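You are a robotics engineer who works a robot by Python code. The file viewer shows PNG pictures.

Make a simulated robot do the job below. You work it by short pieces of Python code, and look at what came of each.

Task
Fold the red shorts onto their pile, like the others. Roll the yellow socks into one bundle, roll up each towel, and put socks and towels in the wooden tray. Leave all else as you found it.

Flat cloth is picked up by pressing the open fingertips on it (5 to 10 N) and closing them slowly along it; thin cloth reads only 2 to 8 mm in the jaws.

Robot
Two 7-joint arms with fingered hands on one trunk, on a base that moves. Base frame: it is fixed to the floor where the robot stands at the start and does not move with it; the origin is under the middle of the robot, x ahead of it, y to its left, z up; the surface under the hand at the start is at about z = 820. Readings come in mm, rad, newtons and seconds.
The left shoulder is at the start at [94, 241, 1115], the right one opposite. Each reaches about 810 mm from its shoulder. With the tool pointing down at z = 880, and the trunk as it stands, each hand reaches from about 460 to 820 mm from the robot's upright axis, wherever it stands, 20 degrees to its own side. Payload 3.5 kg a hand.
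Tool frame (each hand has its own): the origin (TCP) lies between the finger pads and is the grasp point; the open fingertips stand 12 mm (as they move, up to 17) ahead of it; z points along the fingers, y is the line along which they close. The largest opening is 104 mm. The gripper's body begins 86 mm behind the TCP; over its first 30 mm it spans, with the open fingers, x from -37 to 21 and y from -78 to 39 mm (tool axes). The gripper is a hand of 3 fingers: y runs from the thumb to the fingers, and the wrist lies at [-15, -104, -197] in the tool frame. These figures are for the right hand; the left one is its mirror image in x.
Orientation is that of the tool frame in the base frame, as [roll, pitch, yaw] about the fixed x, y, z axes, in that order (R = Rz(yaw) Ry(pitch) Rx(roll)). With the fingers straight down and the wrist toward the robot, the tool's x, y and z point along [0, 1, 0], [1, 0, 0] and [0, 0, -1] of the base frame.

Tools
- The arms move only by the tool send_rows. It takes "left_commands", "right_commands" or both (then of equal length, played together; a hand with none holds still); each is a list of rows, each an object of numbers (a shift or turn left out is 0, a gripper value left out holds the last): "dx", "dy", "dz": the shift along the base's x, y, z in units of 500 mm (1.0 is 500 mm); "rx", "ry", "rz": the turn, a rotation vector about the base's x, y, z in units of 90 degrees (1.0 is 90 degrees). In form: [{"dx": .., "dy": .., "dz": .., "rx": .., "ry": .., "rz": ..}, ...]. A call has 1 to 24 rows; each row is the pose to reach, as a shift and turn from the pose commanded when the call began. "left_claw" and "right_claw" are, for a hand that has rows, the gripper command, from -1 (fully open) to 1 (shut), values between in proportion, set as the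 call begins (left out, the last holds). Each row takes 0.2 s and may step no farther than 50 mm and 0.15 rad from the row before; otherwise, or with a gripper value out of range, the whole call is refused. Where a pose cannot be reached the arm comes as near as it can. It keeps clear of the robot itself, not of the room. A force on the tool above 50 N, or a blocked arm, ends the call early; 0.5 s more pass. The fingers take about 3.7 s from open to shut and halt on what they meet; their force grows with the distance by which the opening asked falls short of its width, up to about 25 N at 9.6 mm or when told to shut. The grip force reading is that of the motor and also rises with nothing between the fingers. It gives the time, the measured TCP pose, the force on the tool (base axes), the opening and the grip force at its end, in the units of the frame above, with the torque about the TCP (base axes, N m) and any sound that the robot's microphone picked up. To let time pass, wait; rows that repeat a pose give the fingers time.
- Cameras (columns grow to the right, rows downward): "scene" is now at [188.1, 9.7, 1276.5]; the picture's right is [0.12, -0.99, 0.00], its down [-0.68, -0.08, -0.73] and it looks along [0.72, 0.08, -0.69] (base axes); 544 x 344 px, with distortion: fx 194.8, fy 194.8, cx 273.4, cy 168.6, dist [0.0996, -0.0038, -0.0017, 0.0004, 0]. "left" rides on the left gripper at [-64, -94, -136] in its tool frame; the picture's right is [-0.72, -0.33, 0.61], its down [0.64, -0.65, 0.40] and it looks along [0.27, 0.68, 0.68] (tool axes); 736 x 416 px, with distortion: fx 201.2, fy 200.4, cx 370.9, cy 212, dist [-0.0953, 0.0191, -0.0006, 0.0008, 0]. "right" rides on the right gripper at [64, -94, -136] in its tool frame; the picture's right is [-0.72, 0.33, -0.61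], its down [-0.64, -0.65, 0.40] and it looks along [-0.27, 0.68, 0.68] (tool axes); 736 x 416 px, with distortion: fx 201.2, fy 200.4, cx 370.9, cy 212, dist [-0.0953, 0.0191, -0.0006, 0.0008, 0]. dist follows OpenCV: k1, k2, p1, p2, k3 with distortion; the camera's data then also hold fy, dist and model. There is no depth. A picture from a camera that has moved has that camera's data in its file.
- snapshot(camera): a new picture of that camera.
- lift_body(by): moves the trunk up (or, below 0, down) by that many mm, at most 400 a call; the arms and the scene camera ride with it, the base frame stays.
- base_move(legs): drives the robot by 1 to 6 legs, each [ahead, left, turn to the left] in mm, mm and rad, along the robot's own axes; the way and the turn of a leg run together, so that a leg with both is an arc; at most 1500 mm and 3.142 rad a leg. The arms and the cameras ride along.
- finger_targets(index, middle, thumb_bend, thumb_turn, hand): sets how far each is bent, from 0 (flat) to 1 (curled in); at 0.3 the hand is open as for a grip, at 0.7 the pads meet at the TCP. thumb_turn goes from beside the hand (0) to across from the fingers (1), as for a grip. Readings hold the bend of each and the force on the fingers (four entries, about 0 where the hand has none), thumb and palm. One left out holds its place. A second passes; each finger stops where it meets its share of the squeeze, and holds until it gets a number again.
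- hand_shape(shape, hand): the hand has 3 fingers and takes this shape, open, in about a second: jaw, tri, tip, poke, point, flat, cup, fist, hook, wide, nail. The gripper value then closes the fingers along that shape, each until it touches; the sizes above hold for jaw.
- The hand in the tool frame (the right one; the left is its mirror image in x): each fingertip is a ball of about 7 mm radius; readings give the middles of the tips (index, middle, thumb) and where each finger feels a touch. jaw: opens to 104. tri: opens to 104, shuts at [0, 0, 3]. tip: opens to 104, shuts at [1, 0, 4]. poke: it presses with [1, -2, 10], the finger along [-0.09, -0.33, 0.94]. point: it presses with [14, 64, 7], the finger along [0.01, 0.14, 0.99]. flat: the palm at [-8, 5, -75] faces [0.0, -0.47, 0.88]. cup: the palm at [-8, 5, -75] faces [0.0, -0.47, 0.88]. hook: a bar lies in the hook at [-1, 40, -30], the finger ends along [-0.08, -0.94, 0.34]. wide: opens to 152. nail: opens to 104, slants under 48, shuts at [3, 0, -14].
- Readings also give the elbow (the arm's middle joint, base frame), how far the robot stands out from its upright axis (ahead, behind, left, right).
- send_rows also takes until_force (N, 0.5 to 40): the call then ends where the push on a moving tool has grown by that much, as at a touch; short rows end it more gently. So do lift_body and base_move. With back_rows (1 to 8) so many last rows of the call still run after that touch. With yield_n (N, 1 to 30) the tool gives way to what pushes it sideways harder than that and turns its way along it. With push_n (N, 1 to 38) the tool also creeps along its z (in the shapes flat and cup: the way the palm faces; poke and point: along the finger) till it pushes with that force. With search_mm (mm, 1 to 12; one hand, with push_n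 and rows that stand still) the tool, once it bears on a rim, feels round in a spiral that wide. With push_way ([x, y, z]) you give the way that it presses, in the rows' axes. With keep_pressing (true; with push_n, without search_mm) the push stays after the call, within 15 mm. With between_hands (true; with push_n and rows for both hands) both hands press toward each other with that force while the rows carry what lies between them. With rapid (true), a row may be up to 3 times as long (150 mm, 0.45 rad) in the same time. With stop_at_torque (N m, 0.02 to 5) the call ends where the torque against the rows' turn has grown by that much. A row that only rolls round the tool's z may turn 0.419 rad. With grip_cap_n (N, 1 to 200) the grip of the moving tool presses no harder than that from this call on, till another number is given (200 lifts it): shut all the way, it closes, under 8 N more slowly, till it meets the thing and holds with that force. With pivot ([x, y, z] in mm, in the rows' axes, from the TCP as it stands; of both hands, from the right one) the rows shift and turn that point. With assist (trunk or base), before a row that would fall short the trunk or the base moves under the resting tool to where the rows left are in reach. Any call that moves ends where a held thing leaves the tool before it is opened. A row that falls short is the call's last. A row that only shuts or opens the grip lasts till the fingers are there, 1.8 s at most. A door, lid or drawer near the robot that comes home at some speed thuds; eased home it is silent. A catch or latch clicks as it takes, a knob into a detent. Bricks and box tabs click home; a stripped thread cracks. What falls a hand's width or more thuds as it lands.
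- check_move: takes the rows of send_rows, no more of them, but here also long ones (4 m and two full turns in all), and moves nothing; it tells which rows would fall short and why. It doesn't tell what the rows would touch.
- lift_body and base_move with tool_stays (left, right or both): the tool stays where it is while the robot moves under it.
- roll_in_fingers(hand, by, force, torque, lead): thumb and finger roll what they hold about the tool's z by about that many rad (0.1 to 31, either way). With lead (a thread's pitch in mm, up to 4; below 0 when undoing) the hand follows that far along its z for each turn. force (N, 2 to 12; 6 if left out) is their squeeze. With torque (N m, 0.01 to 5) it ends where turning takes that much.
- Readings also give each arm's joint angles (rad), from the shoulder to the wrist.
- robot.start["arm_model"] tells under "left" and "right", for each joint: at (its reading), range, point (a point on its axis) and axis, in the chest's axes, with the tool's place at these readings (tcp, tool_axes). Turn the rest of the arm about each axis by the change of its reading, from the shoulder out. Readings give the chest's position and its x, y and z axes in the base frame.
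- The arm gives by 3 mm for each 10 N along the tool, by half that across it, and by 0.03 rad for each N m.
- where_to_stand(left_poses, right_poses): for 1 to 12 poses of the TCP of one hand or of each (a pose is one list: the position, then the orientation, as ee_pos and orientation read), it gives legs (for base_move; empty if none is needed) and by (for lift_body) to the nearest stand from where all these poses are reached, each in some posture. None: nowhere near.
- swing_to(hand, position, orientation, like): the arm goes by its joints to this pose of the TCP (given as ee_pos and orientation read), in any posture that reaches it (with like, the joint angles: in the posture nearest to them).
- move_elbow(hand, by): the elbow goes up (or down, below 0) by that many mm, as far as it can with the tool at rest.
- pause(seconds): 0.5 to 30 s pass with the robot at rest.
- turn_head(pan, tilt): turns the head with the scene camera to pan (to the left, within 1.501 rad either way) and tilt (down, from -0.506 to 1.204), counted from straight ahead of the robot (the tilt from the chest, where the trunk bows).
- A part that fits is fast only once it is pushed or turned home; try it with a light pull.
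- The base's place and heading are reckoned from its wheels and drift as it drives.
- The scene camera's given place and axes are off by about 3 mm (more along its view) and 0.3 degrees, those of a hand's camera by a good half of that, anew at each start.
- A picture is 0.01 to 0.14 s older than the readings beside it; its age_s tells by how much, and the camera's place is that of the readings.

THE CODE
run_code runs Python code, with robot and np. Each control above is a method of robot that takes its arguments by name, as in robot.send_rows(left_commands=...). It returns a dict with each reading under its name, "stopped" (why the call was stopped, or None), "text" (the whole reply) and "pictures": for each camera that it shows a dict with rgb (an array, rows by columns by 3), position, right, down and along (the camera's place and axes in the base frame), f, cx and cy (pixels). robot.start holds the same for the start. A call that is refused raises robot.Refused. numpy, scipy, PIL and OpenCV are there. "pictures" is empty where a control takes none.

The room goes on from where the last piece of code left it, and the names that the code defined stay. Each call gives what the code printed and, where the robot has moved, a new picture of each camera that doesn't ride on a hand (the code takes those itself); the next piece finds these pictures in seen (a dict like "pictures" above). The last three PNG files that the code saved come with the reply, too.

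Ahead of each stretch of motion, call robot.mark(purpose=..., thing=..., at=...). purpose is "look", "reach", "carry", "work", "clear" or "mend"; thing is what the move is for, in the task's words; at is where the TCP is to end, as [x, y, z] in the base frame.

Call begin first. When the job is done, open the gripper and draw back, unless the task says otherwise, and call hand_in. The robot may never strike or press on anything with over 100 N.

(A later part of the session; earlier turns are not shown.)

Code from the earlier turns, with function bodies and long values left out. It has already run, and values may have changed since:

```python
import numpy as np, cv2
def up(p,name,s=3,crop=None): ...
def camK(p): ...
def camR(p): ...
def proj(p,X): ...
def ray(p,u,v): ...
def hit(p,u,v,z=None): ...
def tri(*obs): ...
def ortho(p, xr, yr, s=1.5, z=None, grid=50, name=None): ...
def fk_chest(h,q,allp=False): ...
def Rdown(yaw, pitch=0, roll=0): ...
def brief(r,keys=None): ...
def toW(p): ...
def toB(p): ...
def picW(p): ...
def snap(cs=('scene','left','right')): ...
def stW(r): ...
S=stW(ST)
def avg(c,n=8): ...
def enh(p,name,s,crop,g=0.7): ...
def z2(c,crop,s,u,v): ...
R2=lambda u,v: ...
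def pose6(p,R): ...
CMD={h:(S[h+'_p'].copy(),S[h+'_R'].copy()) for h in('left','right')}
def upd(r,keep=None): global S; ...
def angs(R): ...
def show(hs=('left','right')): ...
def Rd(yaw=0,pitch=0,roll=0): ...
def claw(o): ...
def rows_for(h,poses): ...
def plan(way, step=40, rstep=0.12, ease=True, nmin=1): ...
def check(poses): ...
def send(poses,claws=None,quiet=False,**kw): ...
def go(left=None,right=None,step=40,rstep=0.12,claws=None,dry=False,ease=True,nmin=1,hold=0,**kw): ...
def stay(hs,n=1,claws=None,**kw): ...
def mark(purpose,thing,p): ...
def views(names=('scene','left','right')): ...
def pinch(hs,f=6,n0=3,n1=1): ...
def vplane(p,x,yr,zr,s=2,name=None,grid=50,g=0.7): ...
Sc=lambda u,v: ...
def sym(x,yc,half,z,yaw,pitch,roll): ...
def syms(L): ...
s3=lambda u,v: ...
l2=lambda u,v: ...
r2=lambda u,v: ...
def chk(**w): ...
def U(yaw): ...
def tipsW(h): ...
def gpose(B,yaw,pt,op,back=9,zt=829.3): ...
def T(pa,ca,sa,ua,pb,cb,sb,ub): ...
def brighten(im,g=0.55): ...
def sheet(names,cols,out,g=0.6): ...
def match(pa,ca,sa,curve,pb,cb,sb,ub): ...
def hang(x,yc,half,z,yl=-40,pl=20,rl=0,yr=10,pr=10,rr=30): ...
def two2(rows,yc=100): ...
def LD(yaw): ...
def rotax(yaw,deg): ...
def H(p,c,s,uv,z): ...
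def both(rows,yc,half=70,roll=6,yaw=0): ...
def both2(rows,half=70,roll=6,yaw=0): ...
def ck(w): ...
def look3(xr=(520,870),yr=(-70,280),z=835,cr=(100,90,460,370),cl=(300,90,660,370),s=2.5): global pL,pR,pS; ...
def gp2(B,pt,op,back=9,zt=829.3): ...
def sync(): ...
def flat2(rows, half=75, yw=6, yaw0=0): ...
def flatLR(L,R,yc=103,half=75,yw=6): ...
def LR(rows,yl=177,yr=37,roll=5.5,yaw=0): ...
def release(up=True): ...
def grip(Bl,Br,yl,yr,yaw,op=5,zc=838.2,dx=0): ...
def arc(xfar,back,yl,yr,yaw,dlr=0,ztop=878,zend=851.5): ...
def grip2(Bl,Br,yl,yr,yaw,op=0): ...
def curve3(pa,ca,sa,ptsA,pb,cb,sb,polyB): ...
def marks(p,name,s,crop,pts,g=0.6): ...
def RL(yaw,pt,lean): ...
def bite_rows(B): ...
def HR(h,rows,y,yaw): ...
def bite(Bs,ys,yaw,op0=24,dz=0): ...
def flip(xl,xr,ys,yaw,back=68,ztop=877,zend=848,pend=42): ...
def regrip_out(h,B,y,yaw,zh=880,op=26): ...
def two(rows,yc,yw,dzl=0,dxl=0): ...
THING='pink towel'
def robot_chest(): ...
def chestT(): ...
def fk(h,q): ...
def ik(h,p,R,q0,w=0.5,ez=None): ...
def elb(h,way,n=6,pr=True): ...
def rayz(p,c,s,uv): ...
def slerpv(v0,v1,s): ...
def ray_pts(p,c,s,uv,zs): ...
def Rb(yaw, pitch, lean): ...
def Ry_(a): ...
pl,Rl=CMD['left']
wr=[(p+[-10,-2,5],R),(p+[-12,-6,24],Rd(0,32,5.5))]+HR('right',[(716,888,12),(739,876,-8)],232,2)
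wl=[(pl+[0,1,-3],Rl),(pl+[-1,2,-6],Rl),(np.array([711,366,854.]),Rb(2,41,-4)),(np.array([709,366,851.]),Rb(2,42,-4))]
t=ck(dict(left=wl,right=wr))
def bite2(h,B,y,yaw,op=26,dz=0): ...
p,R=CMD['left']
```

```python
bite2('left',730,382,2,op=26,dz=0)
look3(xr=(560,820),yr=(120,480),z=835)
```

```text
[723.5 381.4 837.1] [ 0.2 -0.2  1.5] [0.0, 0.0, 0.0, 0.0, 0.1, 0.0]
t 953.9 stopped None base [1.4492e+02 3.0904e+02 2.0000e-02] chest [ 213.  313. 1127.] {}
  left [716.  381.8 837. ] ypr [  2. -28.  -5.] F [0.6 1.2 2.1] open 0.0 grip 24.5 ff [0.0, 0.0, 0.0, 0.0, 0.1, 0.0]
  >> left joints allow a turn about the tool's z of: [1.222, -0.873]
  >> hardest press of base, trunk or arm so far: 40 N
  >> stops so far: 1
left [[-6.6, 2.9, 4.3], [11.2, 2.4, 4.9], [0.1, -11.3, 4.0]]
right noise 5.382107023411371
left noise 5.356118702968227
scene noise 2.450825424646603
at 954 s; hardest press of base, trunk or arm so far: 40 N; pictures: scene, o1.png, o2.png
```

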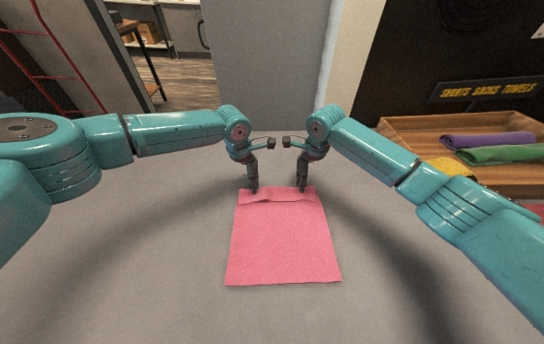

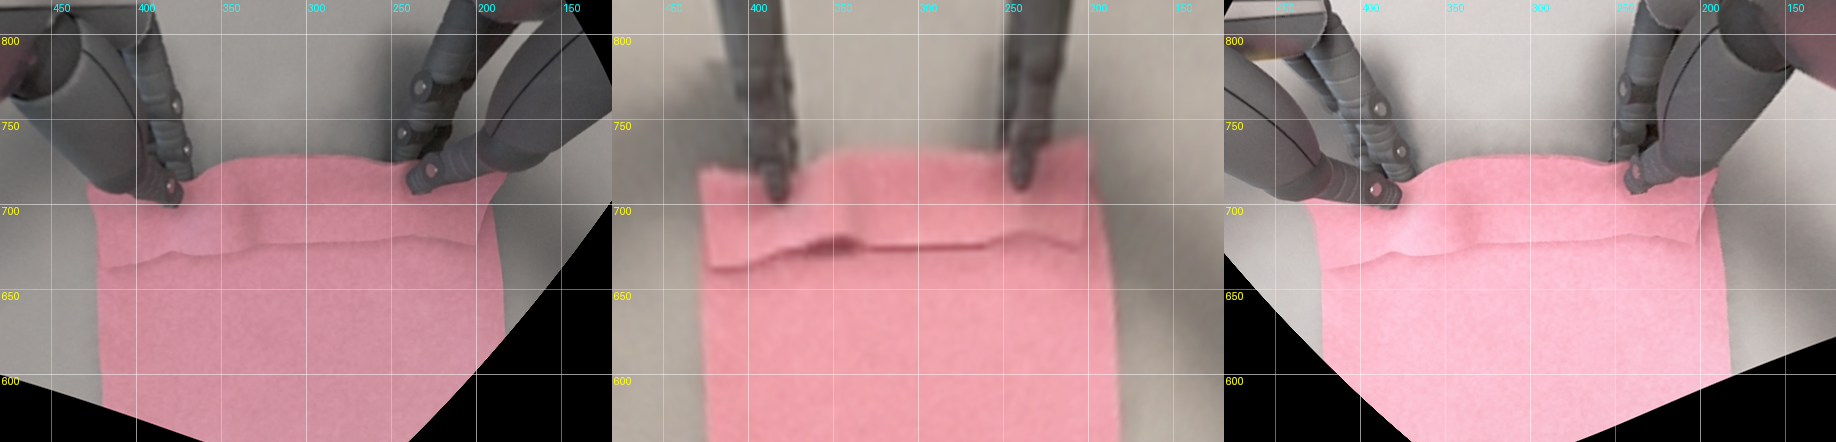

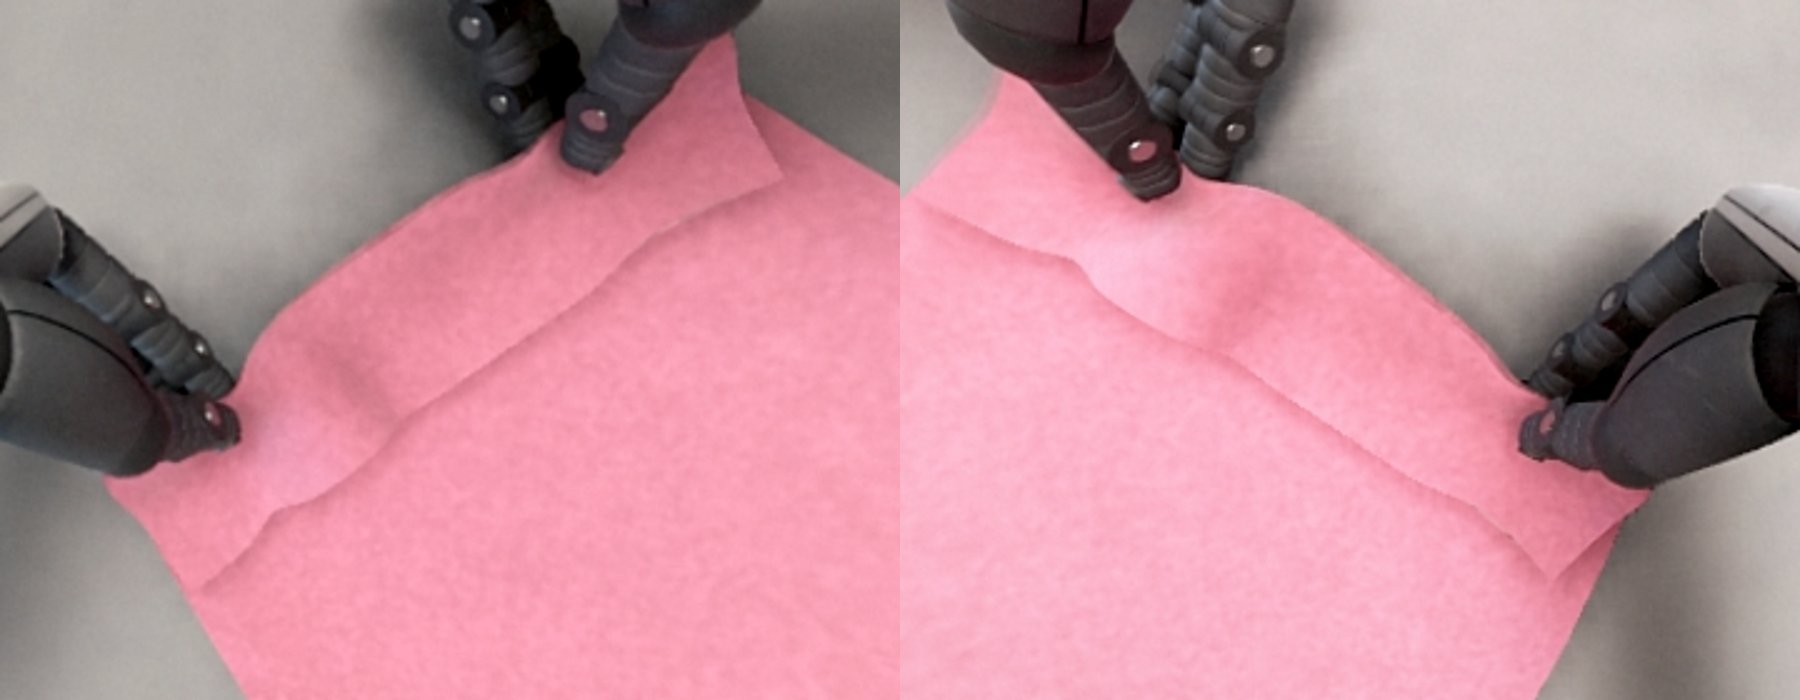

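```python
sync()
ys=dict(left=382,right=238); x0={h:CMD[h][0][0] for h in ys}
w={h:HR(h,[(x0[h]+1,858,-12),(x0[h]+3,879,6),(x0[h]+0,885,22)],ys[h],2) for h in ys}
t=ck(w); print(t)
if 'short' not in t:
    mark('work',THING,w['left'][-1][0])
    go(**w,step=15)
    for h in ys: print(S[h+'_fingertips'])
    look3(xr=(560,820),yr=(120,480),z=835)
```

```text
every row is in reach
t 956.4 stopped None base [1.4492e+02 3.0904e+02 2.0000e-02] chest [ 213.  313. 1128.] {}
  left [716.  381.7 885.1] ypr [ 2. 22. -6.] F [ 0.1 -0.6 -1.4] open 0.0 grip 24.9 ff [0.0, 0.1, 0.0, 0.0, 0.2, 0.1]
  right [726.1 238.1 885. ] ypr [ 2. 22.  5.] F [ 0.8 -0.2  0.5] open 0.0 grip 24.9 ff [0.1, 0.0, 0.1, 0.0, 0.1, 0.0]
  >> left joints allow a turn about the tool's z of: [6.283, -1.571]
  >> right joints allow a turn about the tool's z of: [0.873, -1.222]
  >> hardest press of base, trunk or arm so far: 40 N
  >> stops so far: 1
[[-6.6, 2.9, 4.3], [8.5, 2.8, 4.4], [-0.7, -8.9, 3.3]]
[[5.8, 4.0, 5.3], [-11.2, 2.4, 4.8], [0.3, -11.2, 4.0]]
right noise 2.500508422171126
left noise 4.228179217182274
scene noise 2.4437165127678977
at 956 s; hardest press of base, trunk or arm so far: 40 N; pictures: scene, o1.png, o2.png
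```

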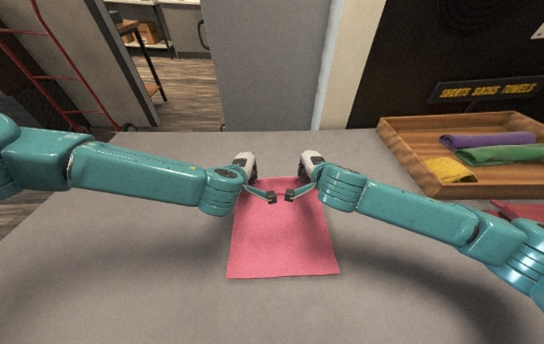

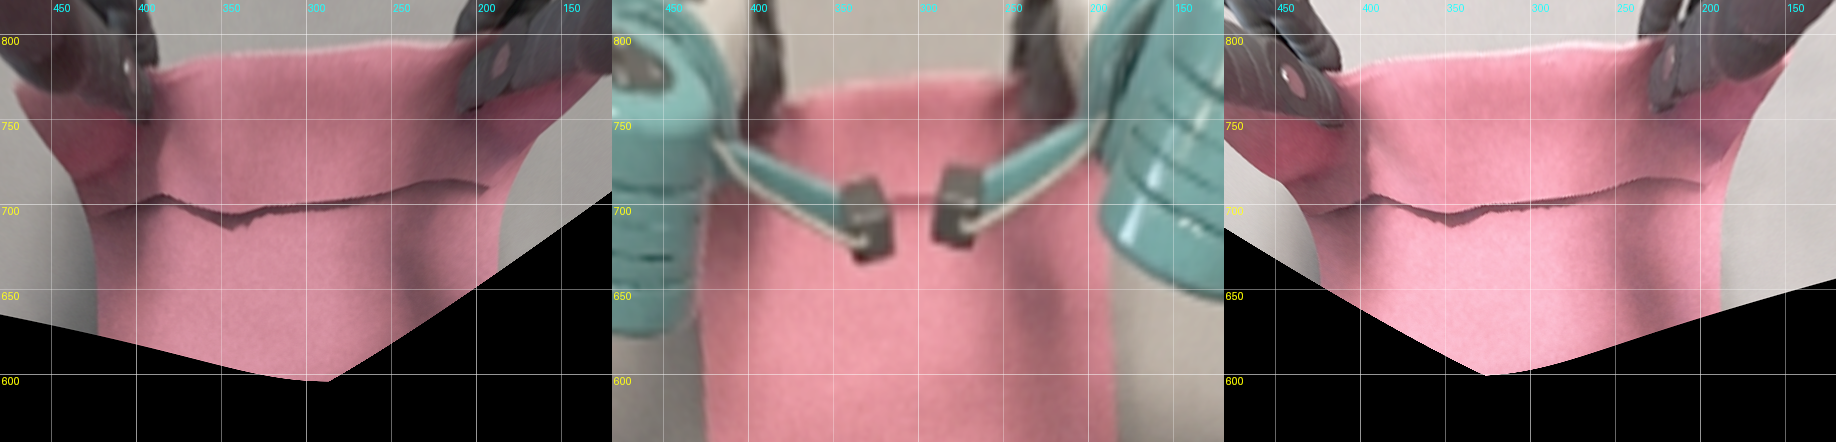

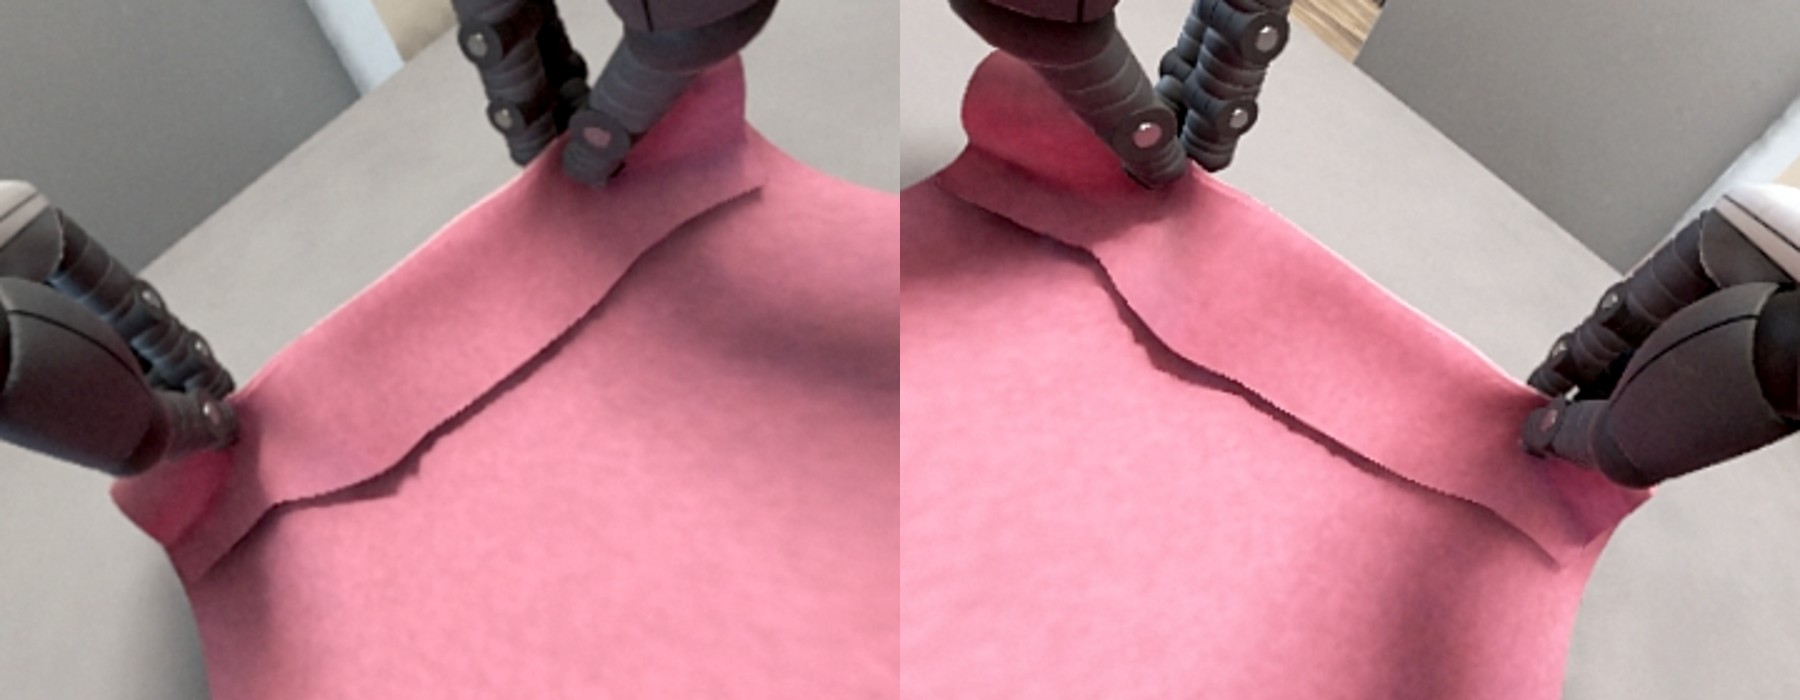

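```python
sync()
w={h:[(p+[0,np.tan(np.radians(2))*(p[0]-x0[h]),0],R) for p,R in HR(h,[(x0[h]-20,885,34),(x0[h]-38,878,40),(x0[h]-56,862,42),(x0[h]-66,848,42)],ys[h],2)] for h in ys}
t=ck(w); print(t); elb('right',w['right']); elb('left',w['left'])
if 'short' not in t:
    mark('work',THING,w['left'][-1][0])
    go(**w,step=14)
    for h in ys: print(S[h+'_fingertips'])
    look3(xr=(520,780),yr=(120,480),z=840)
```

```text
every row is in reach
   right (0.0, [447.0, -74.0, 961.0], [512.0, 197.0, 988.0], [1.08, 0.61, -1.3, 2.14, -0.19, -1.37, 1.42])
   right (0.0, [431.0, -79.0, 947.0], [484.0, 196.0, 960.0], [1.0, 0.63, -1.36, 2.18, -0.4, -1.38, 1.49])
   right (0.0, [418.0, -81.0, 935.0], [464.0, 195.0, 937.0], [0.94, 0.64, -1.41, 2.19, -0.53, -1.39, 1.53])
   right (0.0, [411.0, -82.0, 929.0], [454.0, 195.0, 923.0], [0.91, 0.64, -1.44, 2.18, -0.59, -1.39, 1.56])
   left (0.0, [510.0, 662.0, 1107.0], [499.0, 408.0, 988.0], [1.76, 0.43, -2.06, 2.11, 0.07, -1.53, 2.08])
   left (0.0, [512.0, 653.0, 1089.0], [472.0, 407.0, 960.0], [1.71, 0.39, -2.13, 2.15, -0.1, -1.67, 2.13])
   left (0.0, [512.0, 645.0, 1071.0], [451.0, 407.0, 937.0], [1.65, 0.36, -2.18, 2.15, -0.18, -1.76, 2.16])
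   left (0.0, [511.0, 640.0, 1060.0], [441.0, 406.0, 923.0], [1.61, 0.35, -2.2, 2.15, -0.22, -1.79, 2.17])
t 958.5 stopped None base [1.4492e+02 3.0904e+02 2.0000e-02] chest [ 213.  313. 1127.] {}
  left [649.8 379.8 848. ] ypr [ 2. 42. -6.] F [ 0.1 -1.5 -2.1] open 0.0 grip 24.7 ff [0.0, 0.0, 0.0, 0.0, 0.0, 0.0]
  right [660.1 235.6 847.9] ypr [ 2. 42.  5.] F [ 1.8 -0.8  2. ] open 0.0 grip 24.9 ff [0.1, 0.0, 0.0, 0.1, 0.0, 0.0]
  >> left joints allow a turn about the tool's z of: [1.92, -1.571]
  >> right joints allow a turn about the tool's z of: [1.745, -2.094]
  >> hardest press of base, trunk or arm so far: 40 N
  >> stops so far: 1
[[-7.0, 1.2, 3.4], [8.6, 2.3, 5.5], [-1.8, -10.4, 4.1]]
[[5.8, 4.0, 5.3], [-11.0, 4.1, 6.0], [0.3, -11.2, 4.0]]
right noise 2.4132775484253064
left noise 3.116513595666109
scene noise 2.446796269379845
at 958 s; hardest press of base, trunk or arm so far: 40 N; pictures: scene, o1.png, o2.png
```

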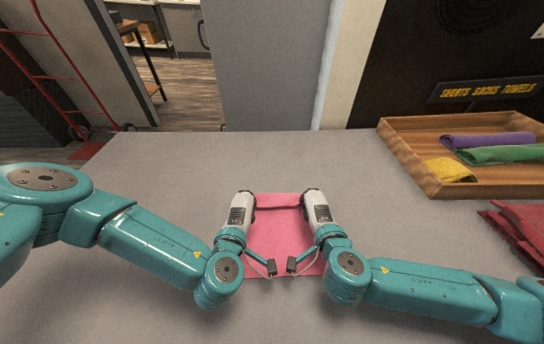

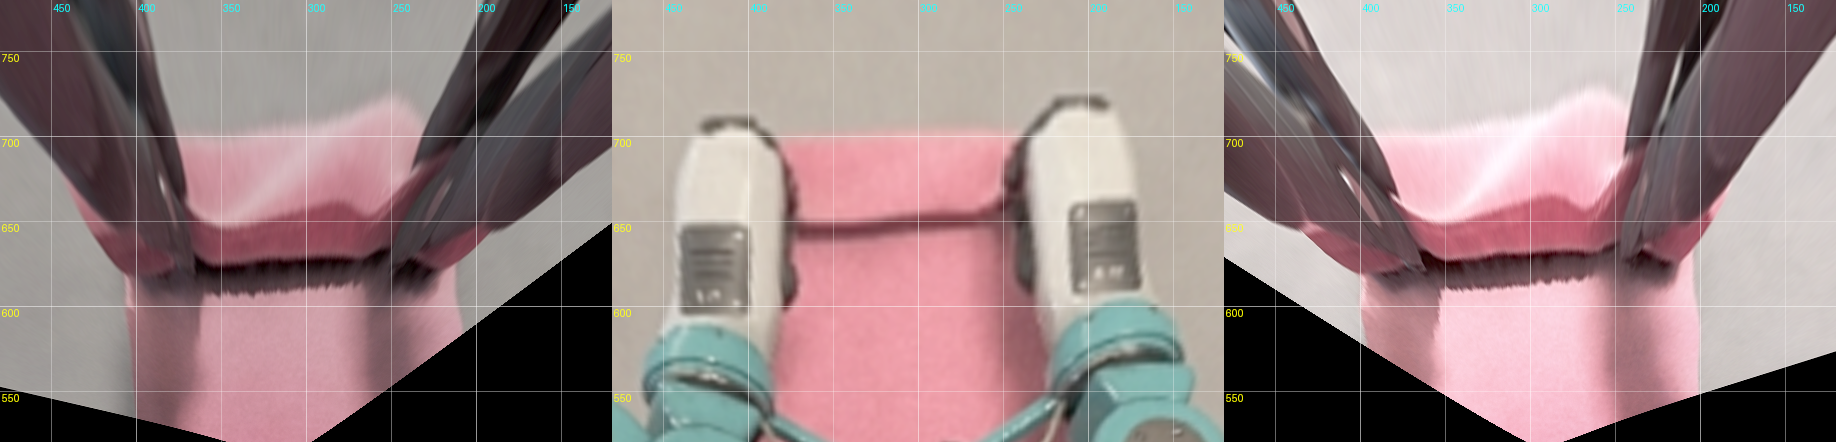

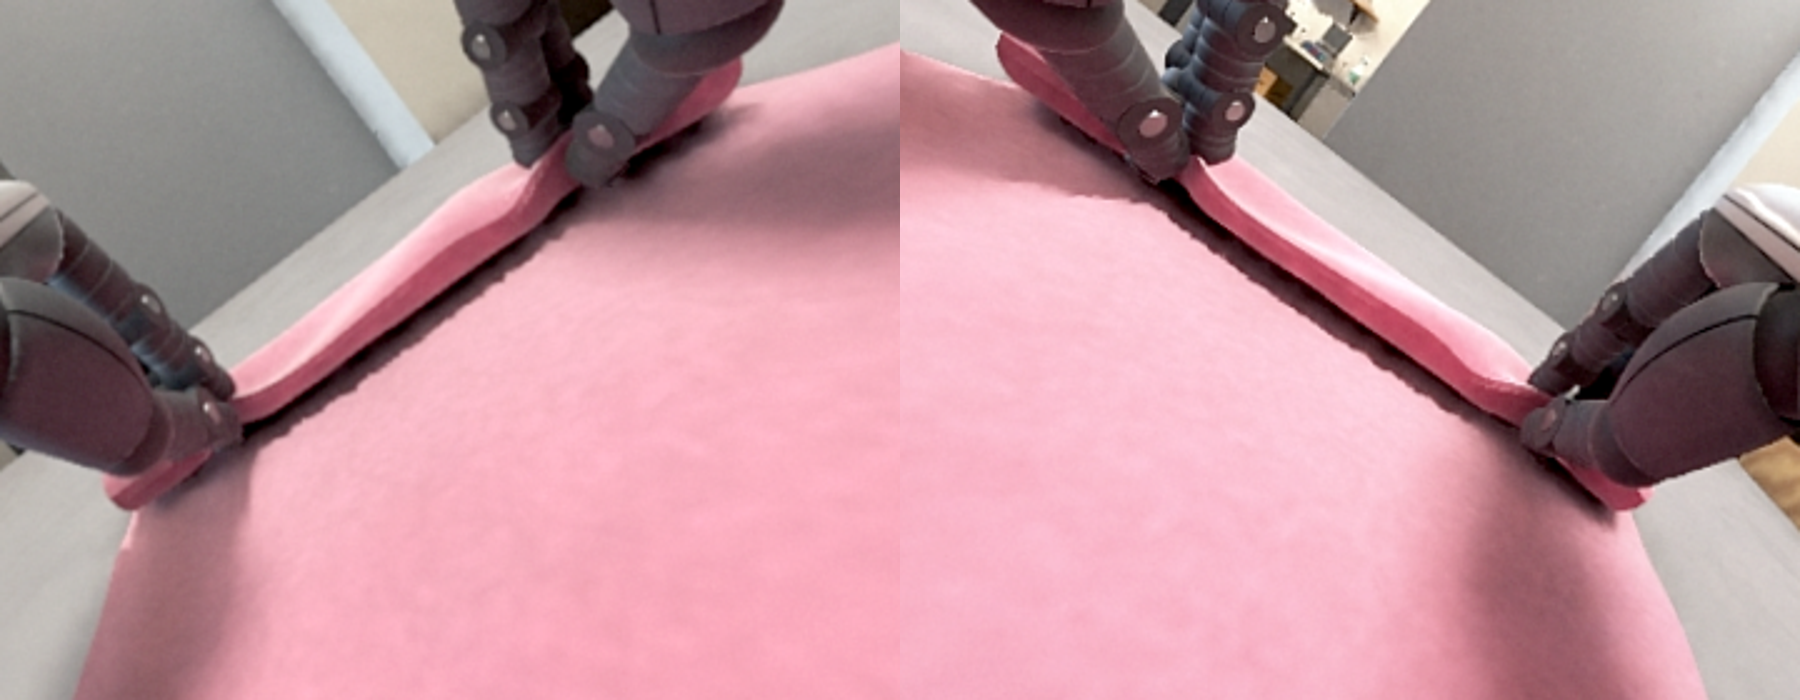

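```python
regrip_out('right',704,237,2,zh=880,op=26)
look3(xr=(520,780),yr=(120,480),z=836)
```

```text
t 962.5 stopped None base [1.4492e+02 3.0904e+02 2.0000e-02] chest [ 213.  313. 1127.] {}
  right [698.6 236.8 880.4] ypr [ 2. -8.  5.] F [-0.   0.6  0.7] open 26.6 grip 0.1 ff [0.0, 0.0, 0.1, 0.0, 0.0, 0.0]
  >> right joints allow a turn about the tool's z of: [2.094, -2.269]
  >> hardest press of base, trunk or arm so far: 40 N
  >> stops so far: 1
right noise 2.9212881915412487
left noise 6.979115497840023
scene noise 2.437749373005016
at 962 s; hardest press of base, trunk or arm so far: 40 N; pictures: scene, o1.png, o2.png
```

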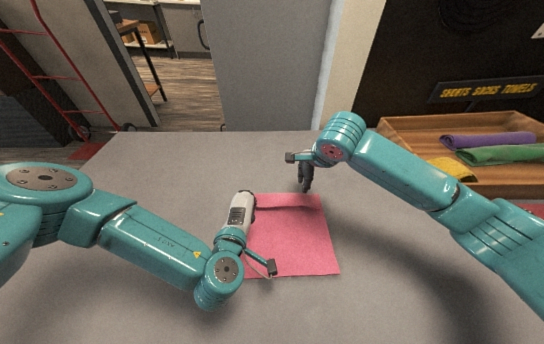

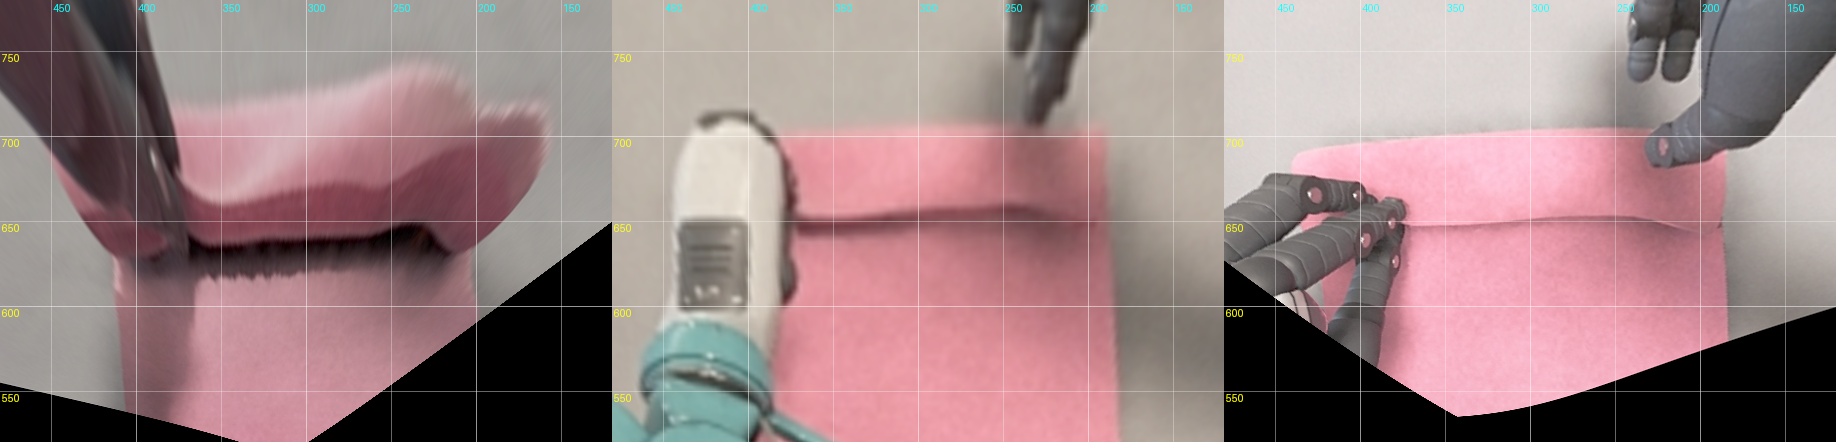

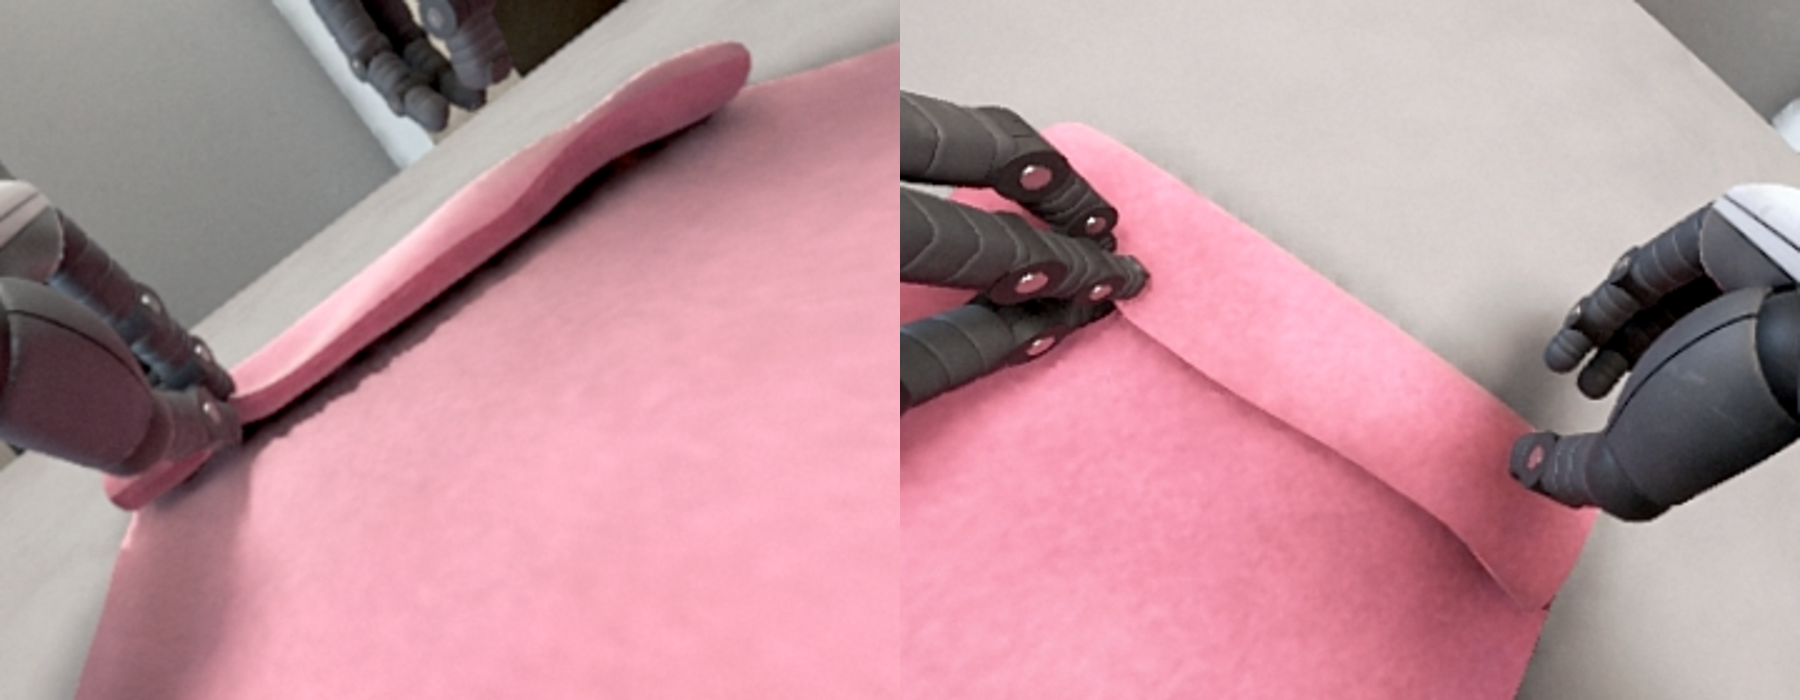

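```python
bite({'right':704},{'right':237},2,op0=27,dz=0.8)
th=S['right_fingertips'][2][1]
if th<-9:
    regrip_out('left',696,381,2,zh=880,op=26)
print(S['right_fingertips'])
look3(xr=(520,780),yr=(120,480),z=836)
```

```text
{'right': (array([696.6, 237.2, 837.5]), array([0.2, 0.2, 4.2]))}
t 965.5 stopped None base [1.4492e+02 3.0904e+02 2.0000e-02] chest [ 213.  313. 1127.] {}
  right [691.3 237.4 836.6] ypr [  2. -17.   6.] F [0.8 0.6 2.8] open 0.0 grip 0.1 ff [0.0, 0.0, 0.0, 0.0, 0.0, 0.0]
  >> right joints allow a turn about the tool's z of: [1.745, -1.92]
  >> hardest press of base, trunk or arm so far: 40 N
  >> stops so far: 1
right [[6.3, 7.5, 5.6], [-11.0, 4.8, 5.3], [-1.0, -17.5, 4.2]]
t 969.8 stopped None base [1.4492e+02 3.0904e+02 2.0000e-02] chest [ 212.  313. 1127.] {}
  left [690.6 381.  879.9] ypr [ 2. -8. -5.] F [0.1 0.2 1.1] open 26.6 grip 0.1 ff [0.1, 0.0, 0.0, 0.0, 0.1, 0.0]
  >> left joints allow a turn about the tool's z of: [2.269, -1.92]
  >> hardest press of base, trunk or arm so far: 40 N
  >> stops so far: 1
[[6.2, 2.3, 4.1], [-10.6, 2.1, 4.4], [-0.1, -13.1, 3.6]]
right noise 7.000587897157191
left noise 11.96449863259476
scene noise 2.4470705796853625
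at 970 s; hardest press of base, trunk or arm so far: 40 N; pictures: scene, o1.png, o2.png
```

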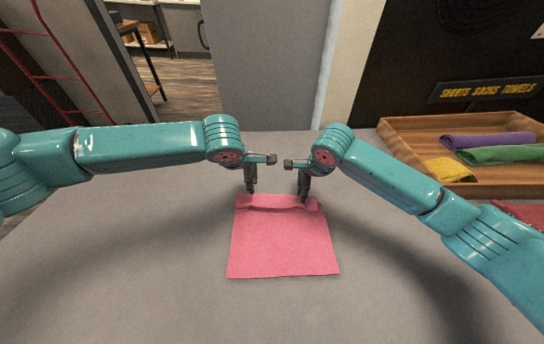

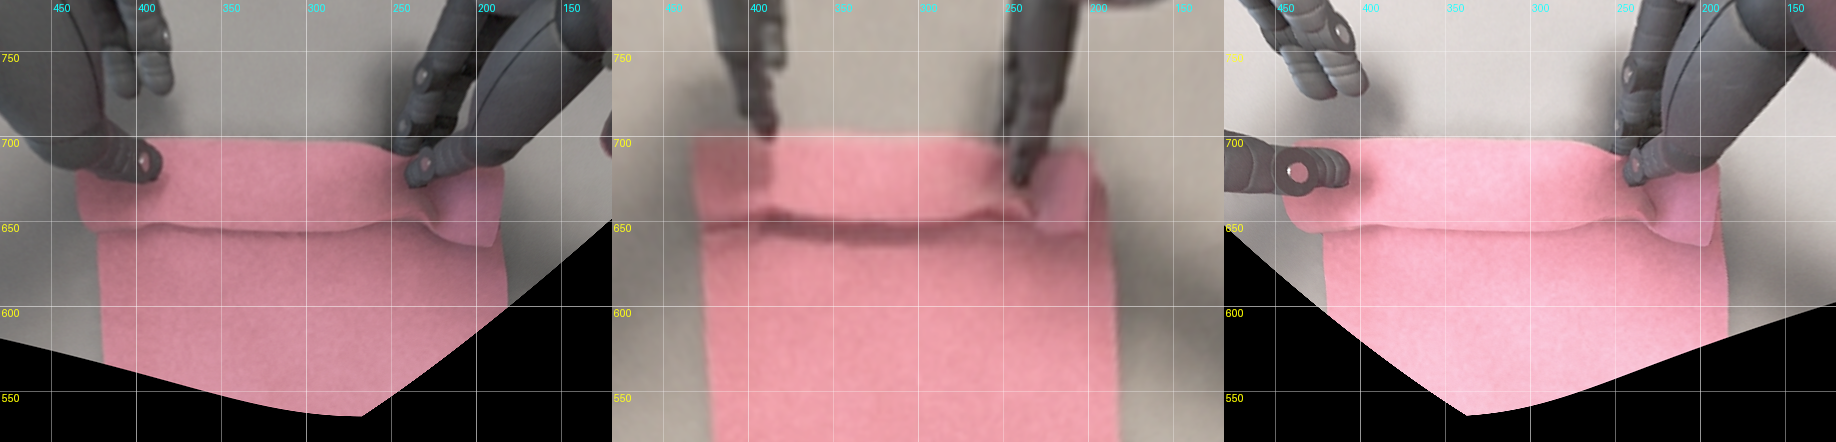

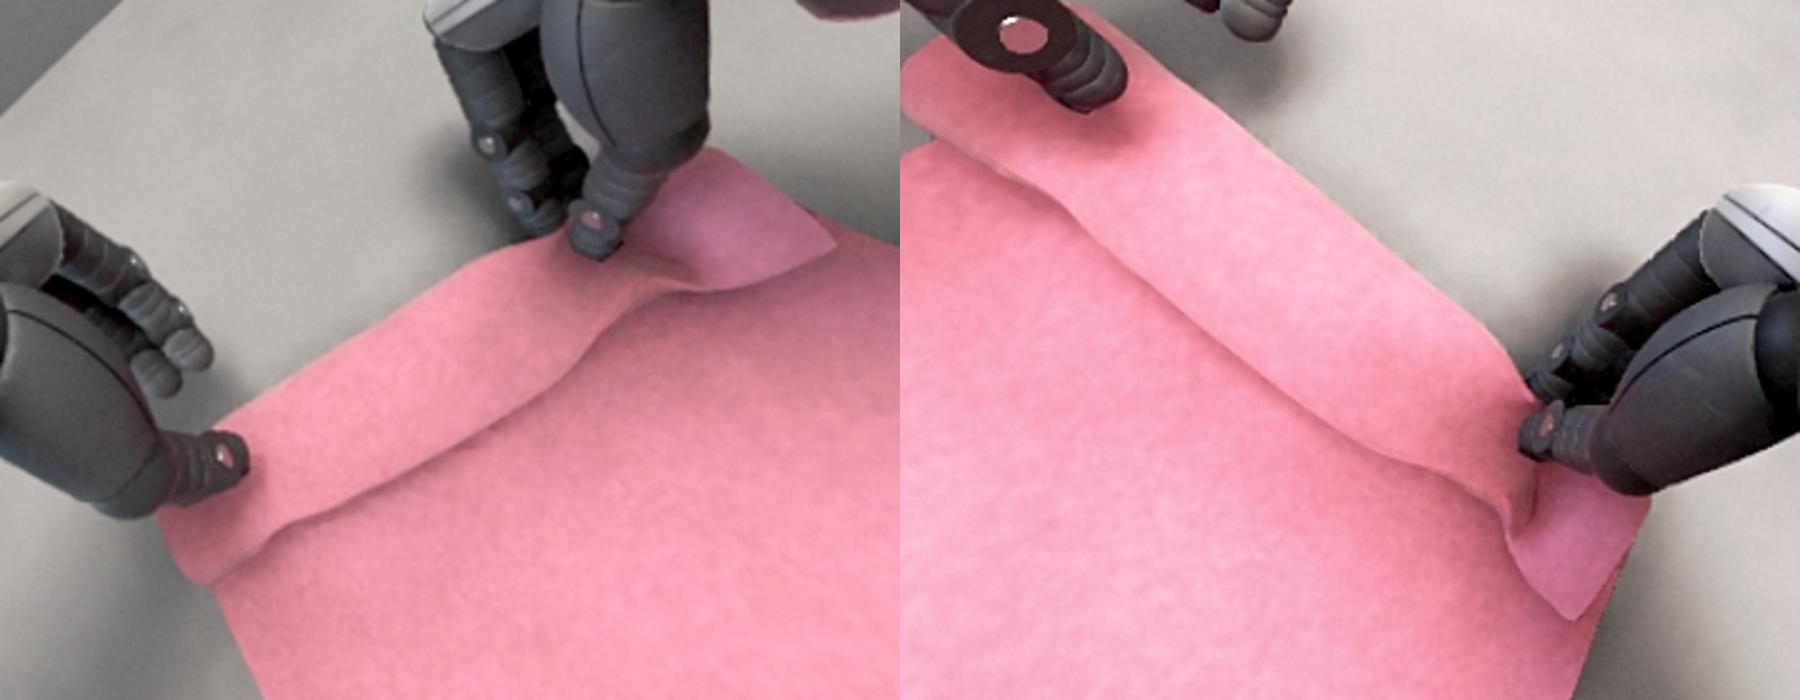

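```python
bite({'left':698},{'left':382},2,op0=27,dz=0.8)
look3(xr=(460,760),yr=(120,480),z=836)
print(S['left_fingertips'])
```

```text
{'left': (array([690.5, 382.2, 837. ]), array([ 0.1, -0.6,  4. ]))}
t 972.8 stopped None base [1.4492e+02 3.0904e+02 2.0000e-02] chest [ 213.  313. 1127.] {}
  left [685.8 381.9 836.8] ypr [  2. -17.  -5.] F [ 1.  -0.5  3.1] open 0.2 grip 4.0 ff [0.1, 0.0, 0.0, 0.0, 0.0, 0.1]
  >> left joints allow a turn about the tool's z of: [1.92, -1.571]
  >> hardest press of base, trunk or arm so far: 40 N
  >> stops so far: 1
left [[-7.0, 5.8, 5.6], [12.1, 9.1, 4.8], [-1.6, -15.1, 3.7]]
right noise 3.573848592530658
left noise 11.941853705058529
scene noise 2.4489444396944826
[[-7.0, 5.8, 5.6], [12.1, 9.1, 4.8], [-1.6, -15.1, 3.7]]
at 973 s; hardest press of base, trunk or arm so far: 40 N; pictures: scene, o1.png, o2.png
```

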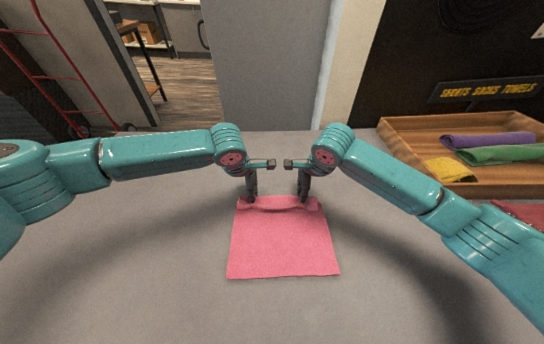

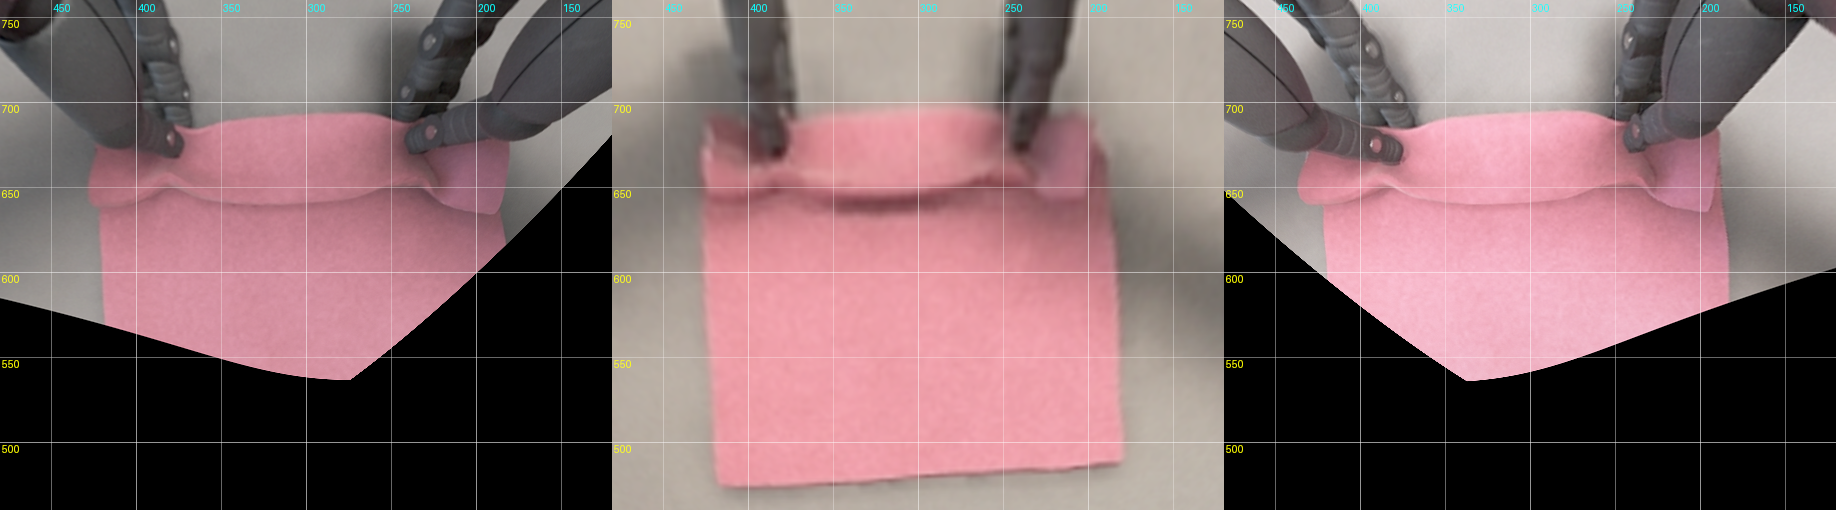

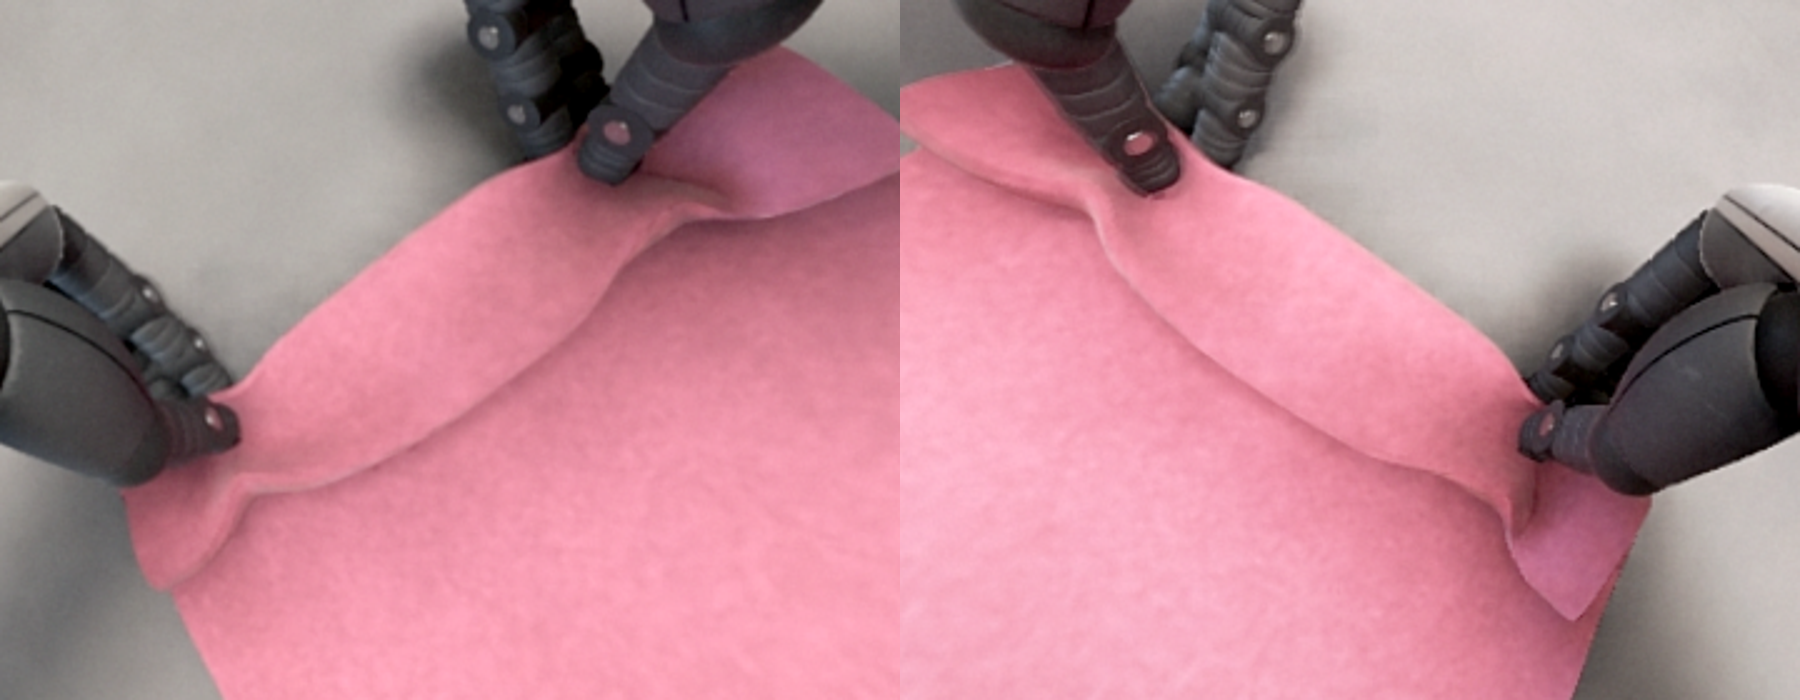

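```python
flip(709,716,dict(left=382,right=237),2,back=68,ztop=880,zend=849)
look3(xr=(460,760),yr=(120,480),z=840)
```

```text
t 976.7 stopped None base [1.4492e+02 3.0904e+02 2.0000e-02] chest [ 212.  313. 1127.] {}
  left [639.9 380.6 848.7] ypr [ 2. 42. -6.] F [-0.2 -2.  -0.5] open 0.0 grip 25.2 ff [0.0, 0.0, 0.1, 0.0, 0.1, 0.1]
  right [648.6 236.2 851.9] ypr [ 2. 42.  6.] F [4.  0.5 7.8] open 0.0 grip 25.0 ff [0.0, 0.1, 0.0, 0.0, 0.1, 0.0]
  >> left joints allow a turn about the tool's z of: [2.094, -1.396]
  >> right joints allow a turn about the tool's z of: [1.571, -2.094]
  >> hardest press of base, trunk or arm so far: 40 N
  >> stops so far: 1
left [[-6.1, 5.0, 4.9], [12.4, 2.9, 3.1], [-1.6, -9.0, 2.7]]
right [[6.2, 2.3, 4.1], [-10.6, 2.1, 4.4], [0.4, -12.1, 4.6]]
right noise 3.2651122230351173
left noise 3.417514762750836
scene noise 2.4421775250797992
at 977 s; hardest press of base, trunk or arm so far: 40 N; pictures: scene, o1.png, o2.png
```

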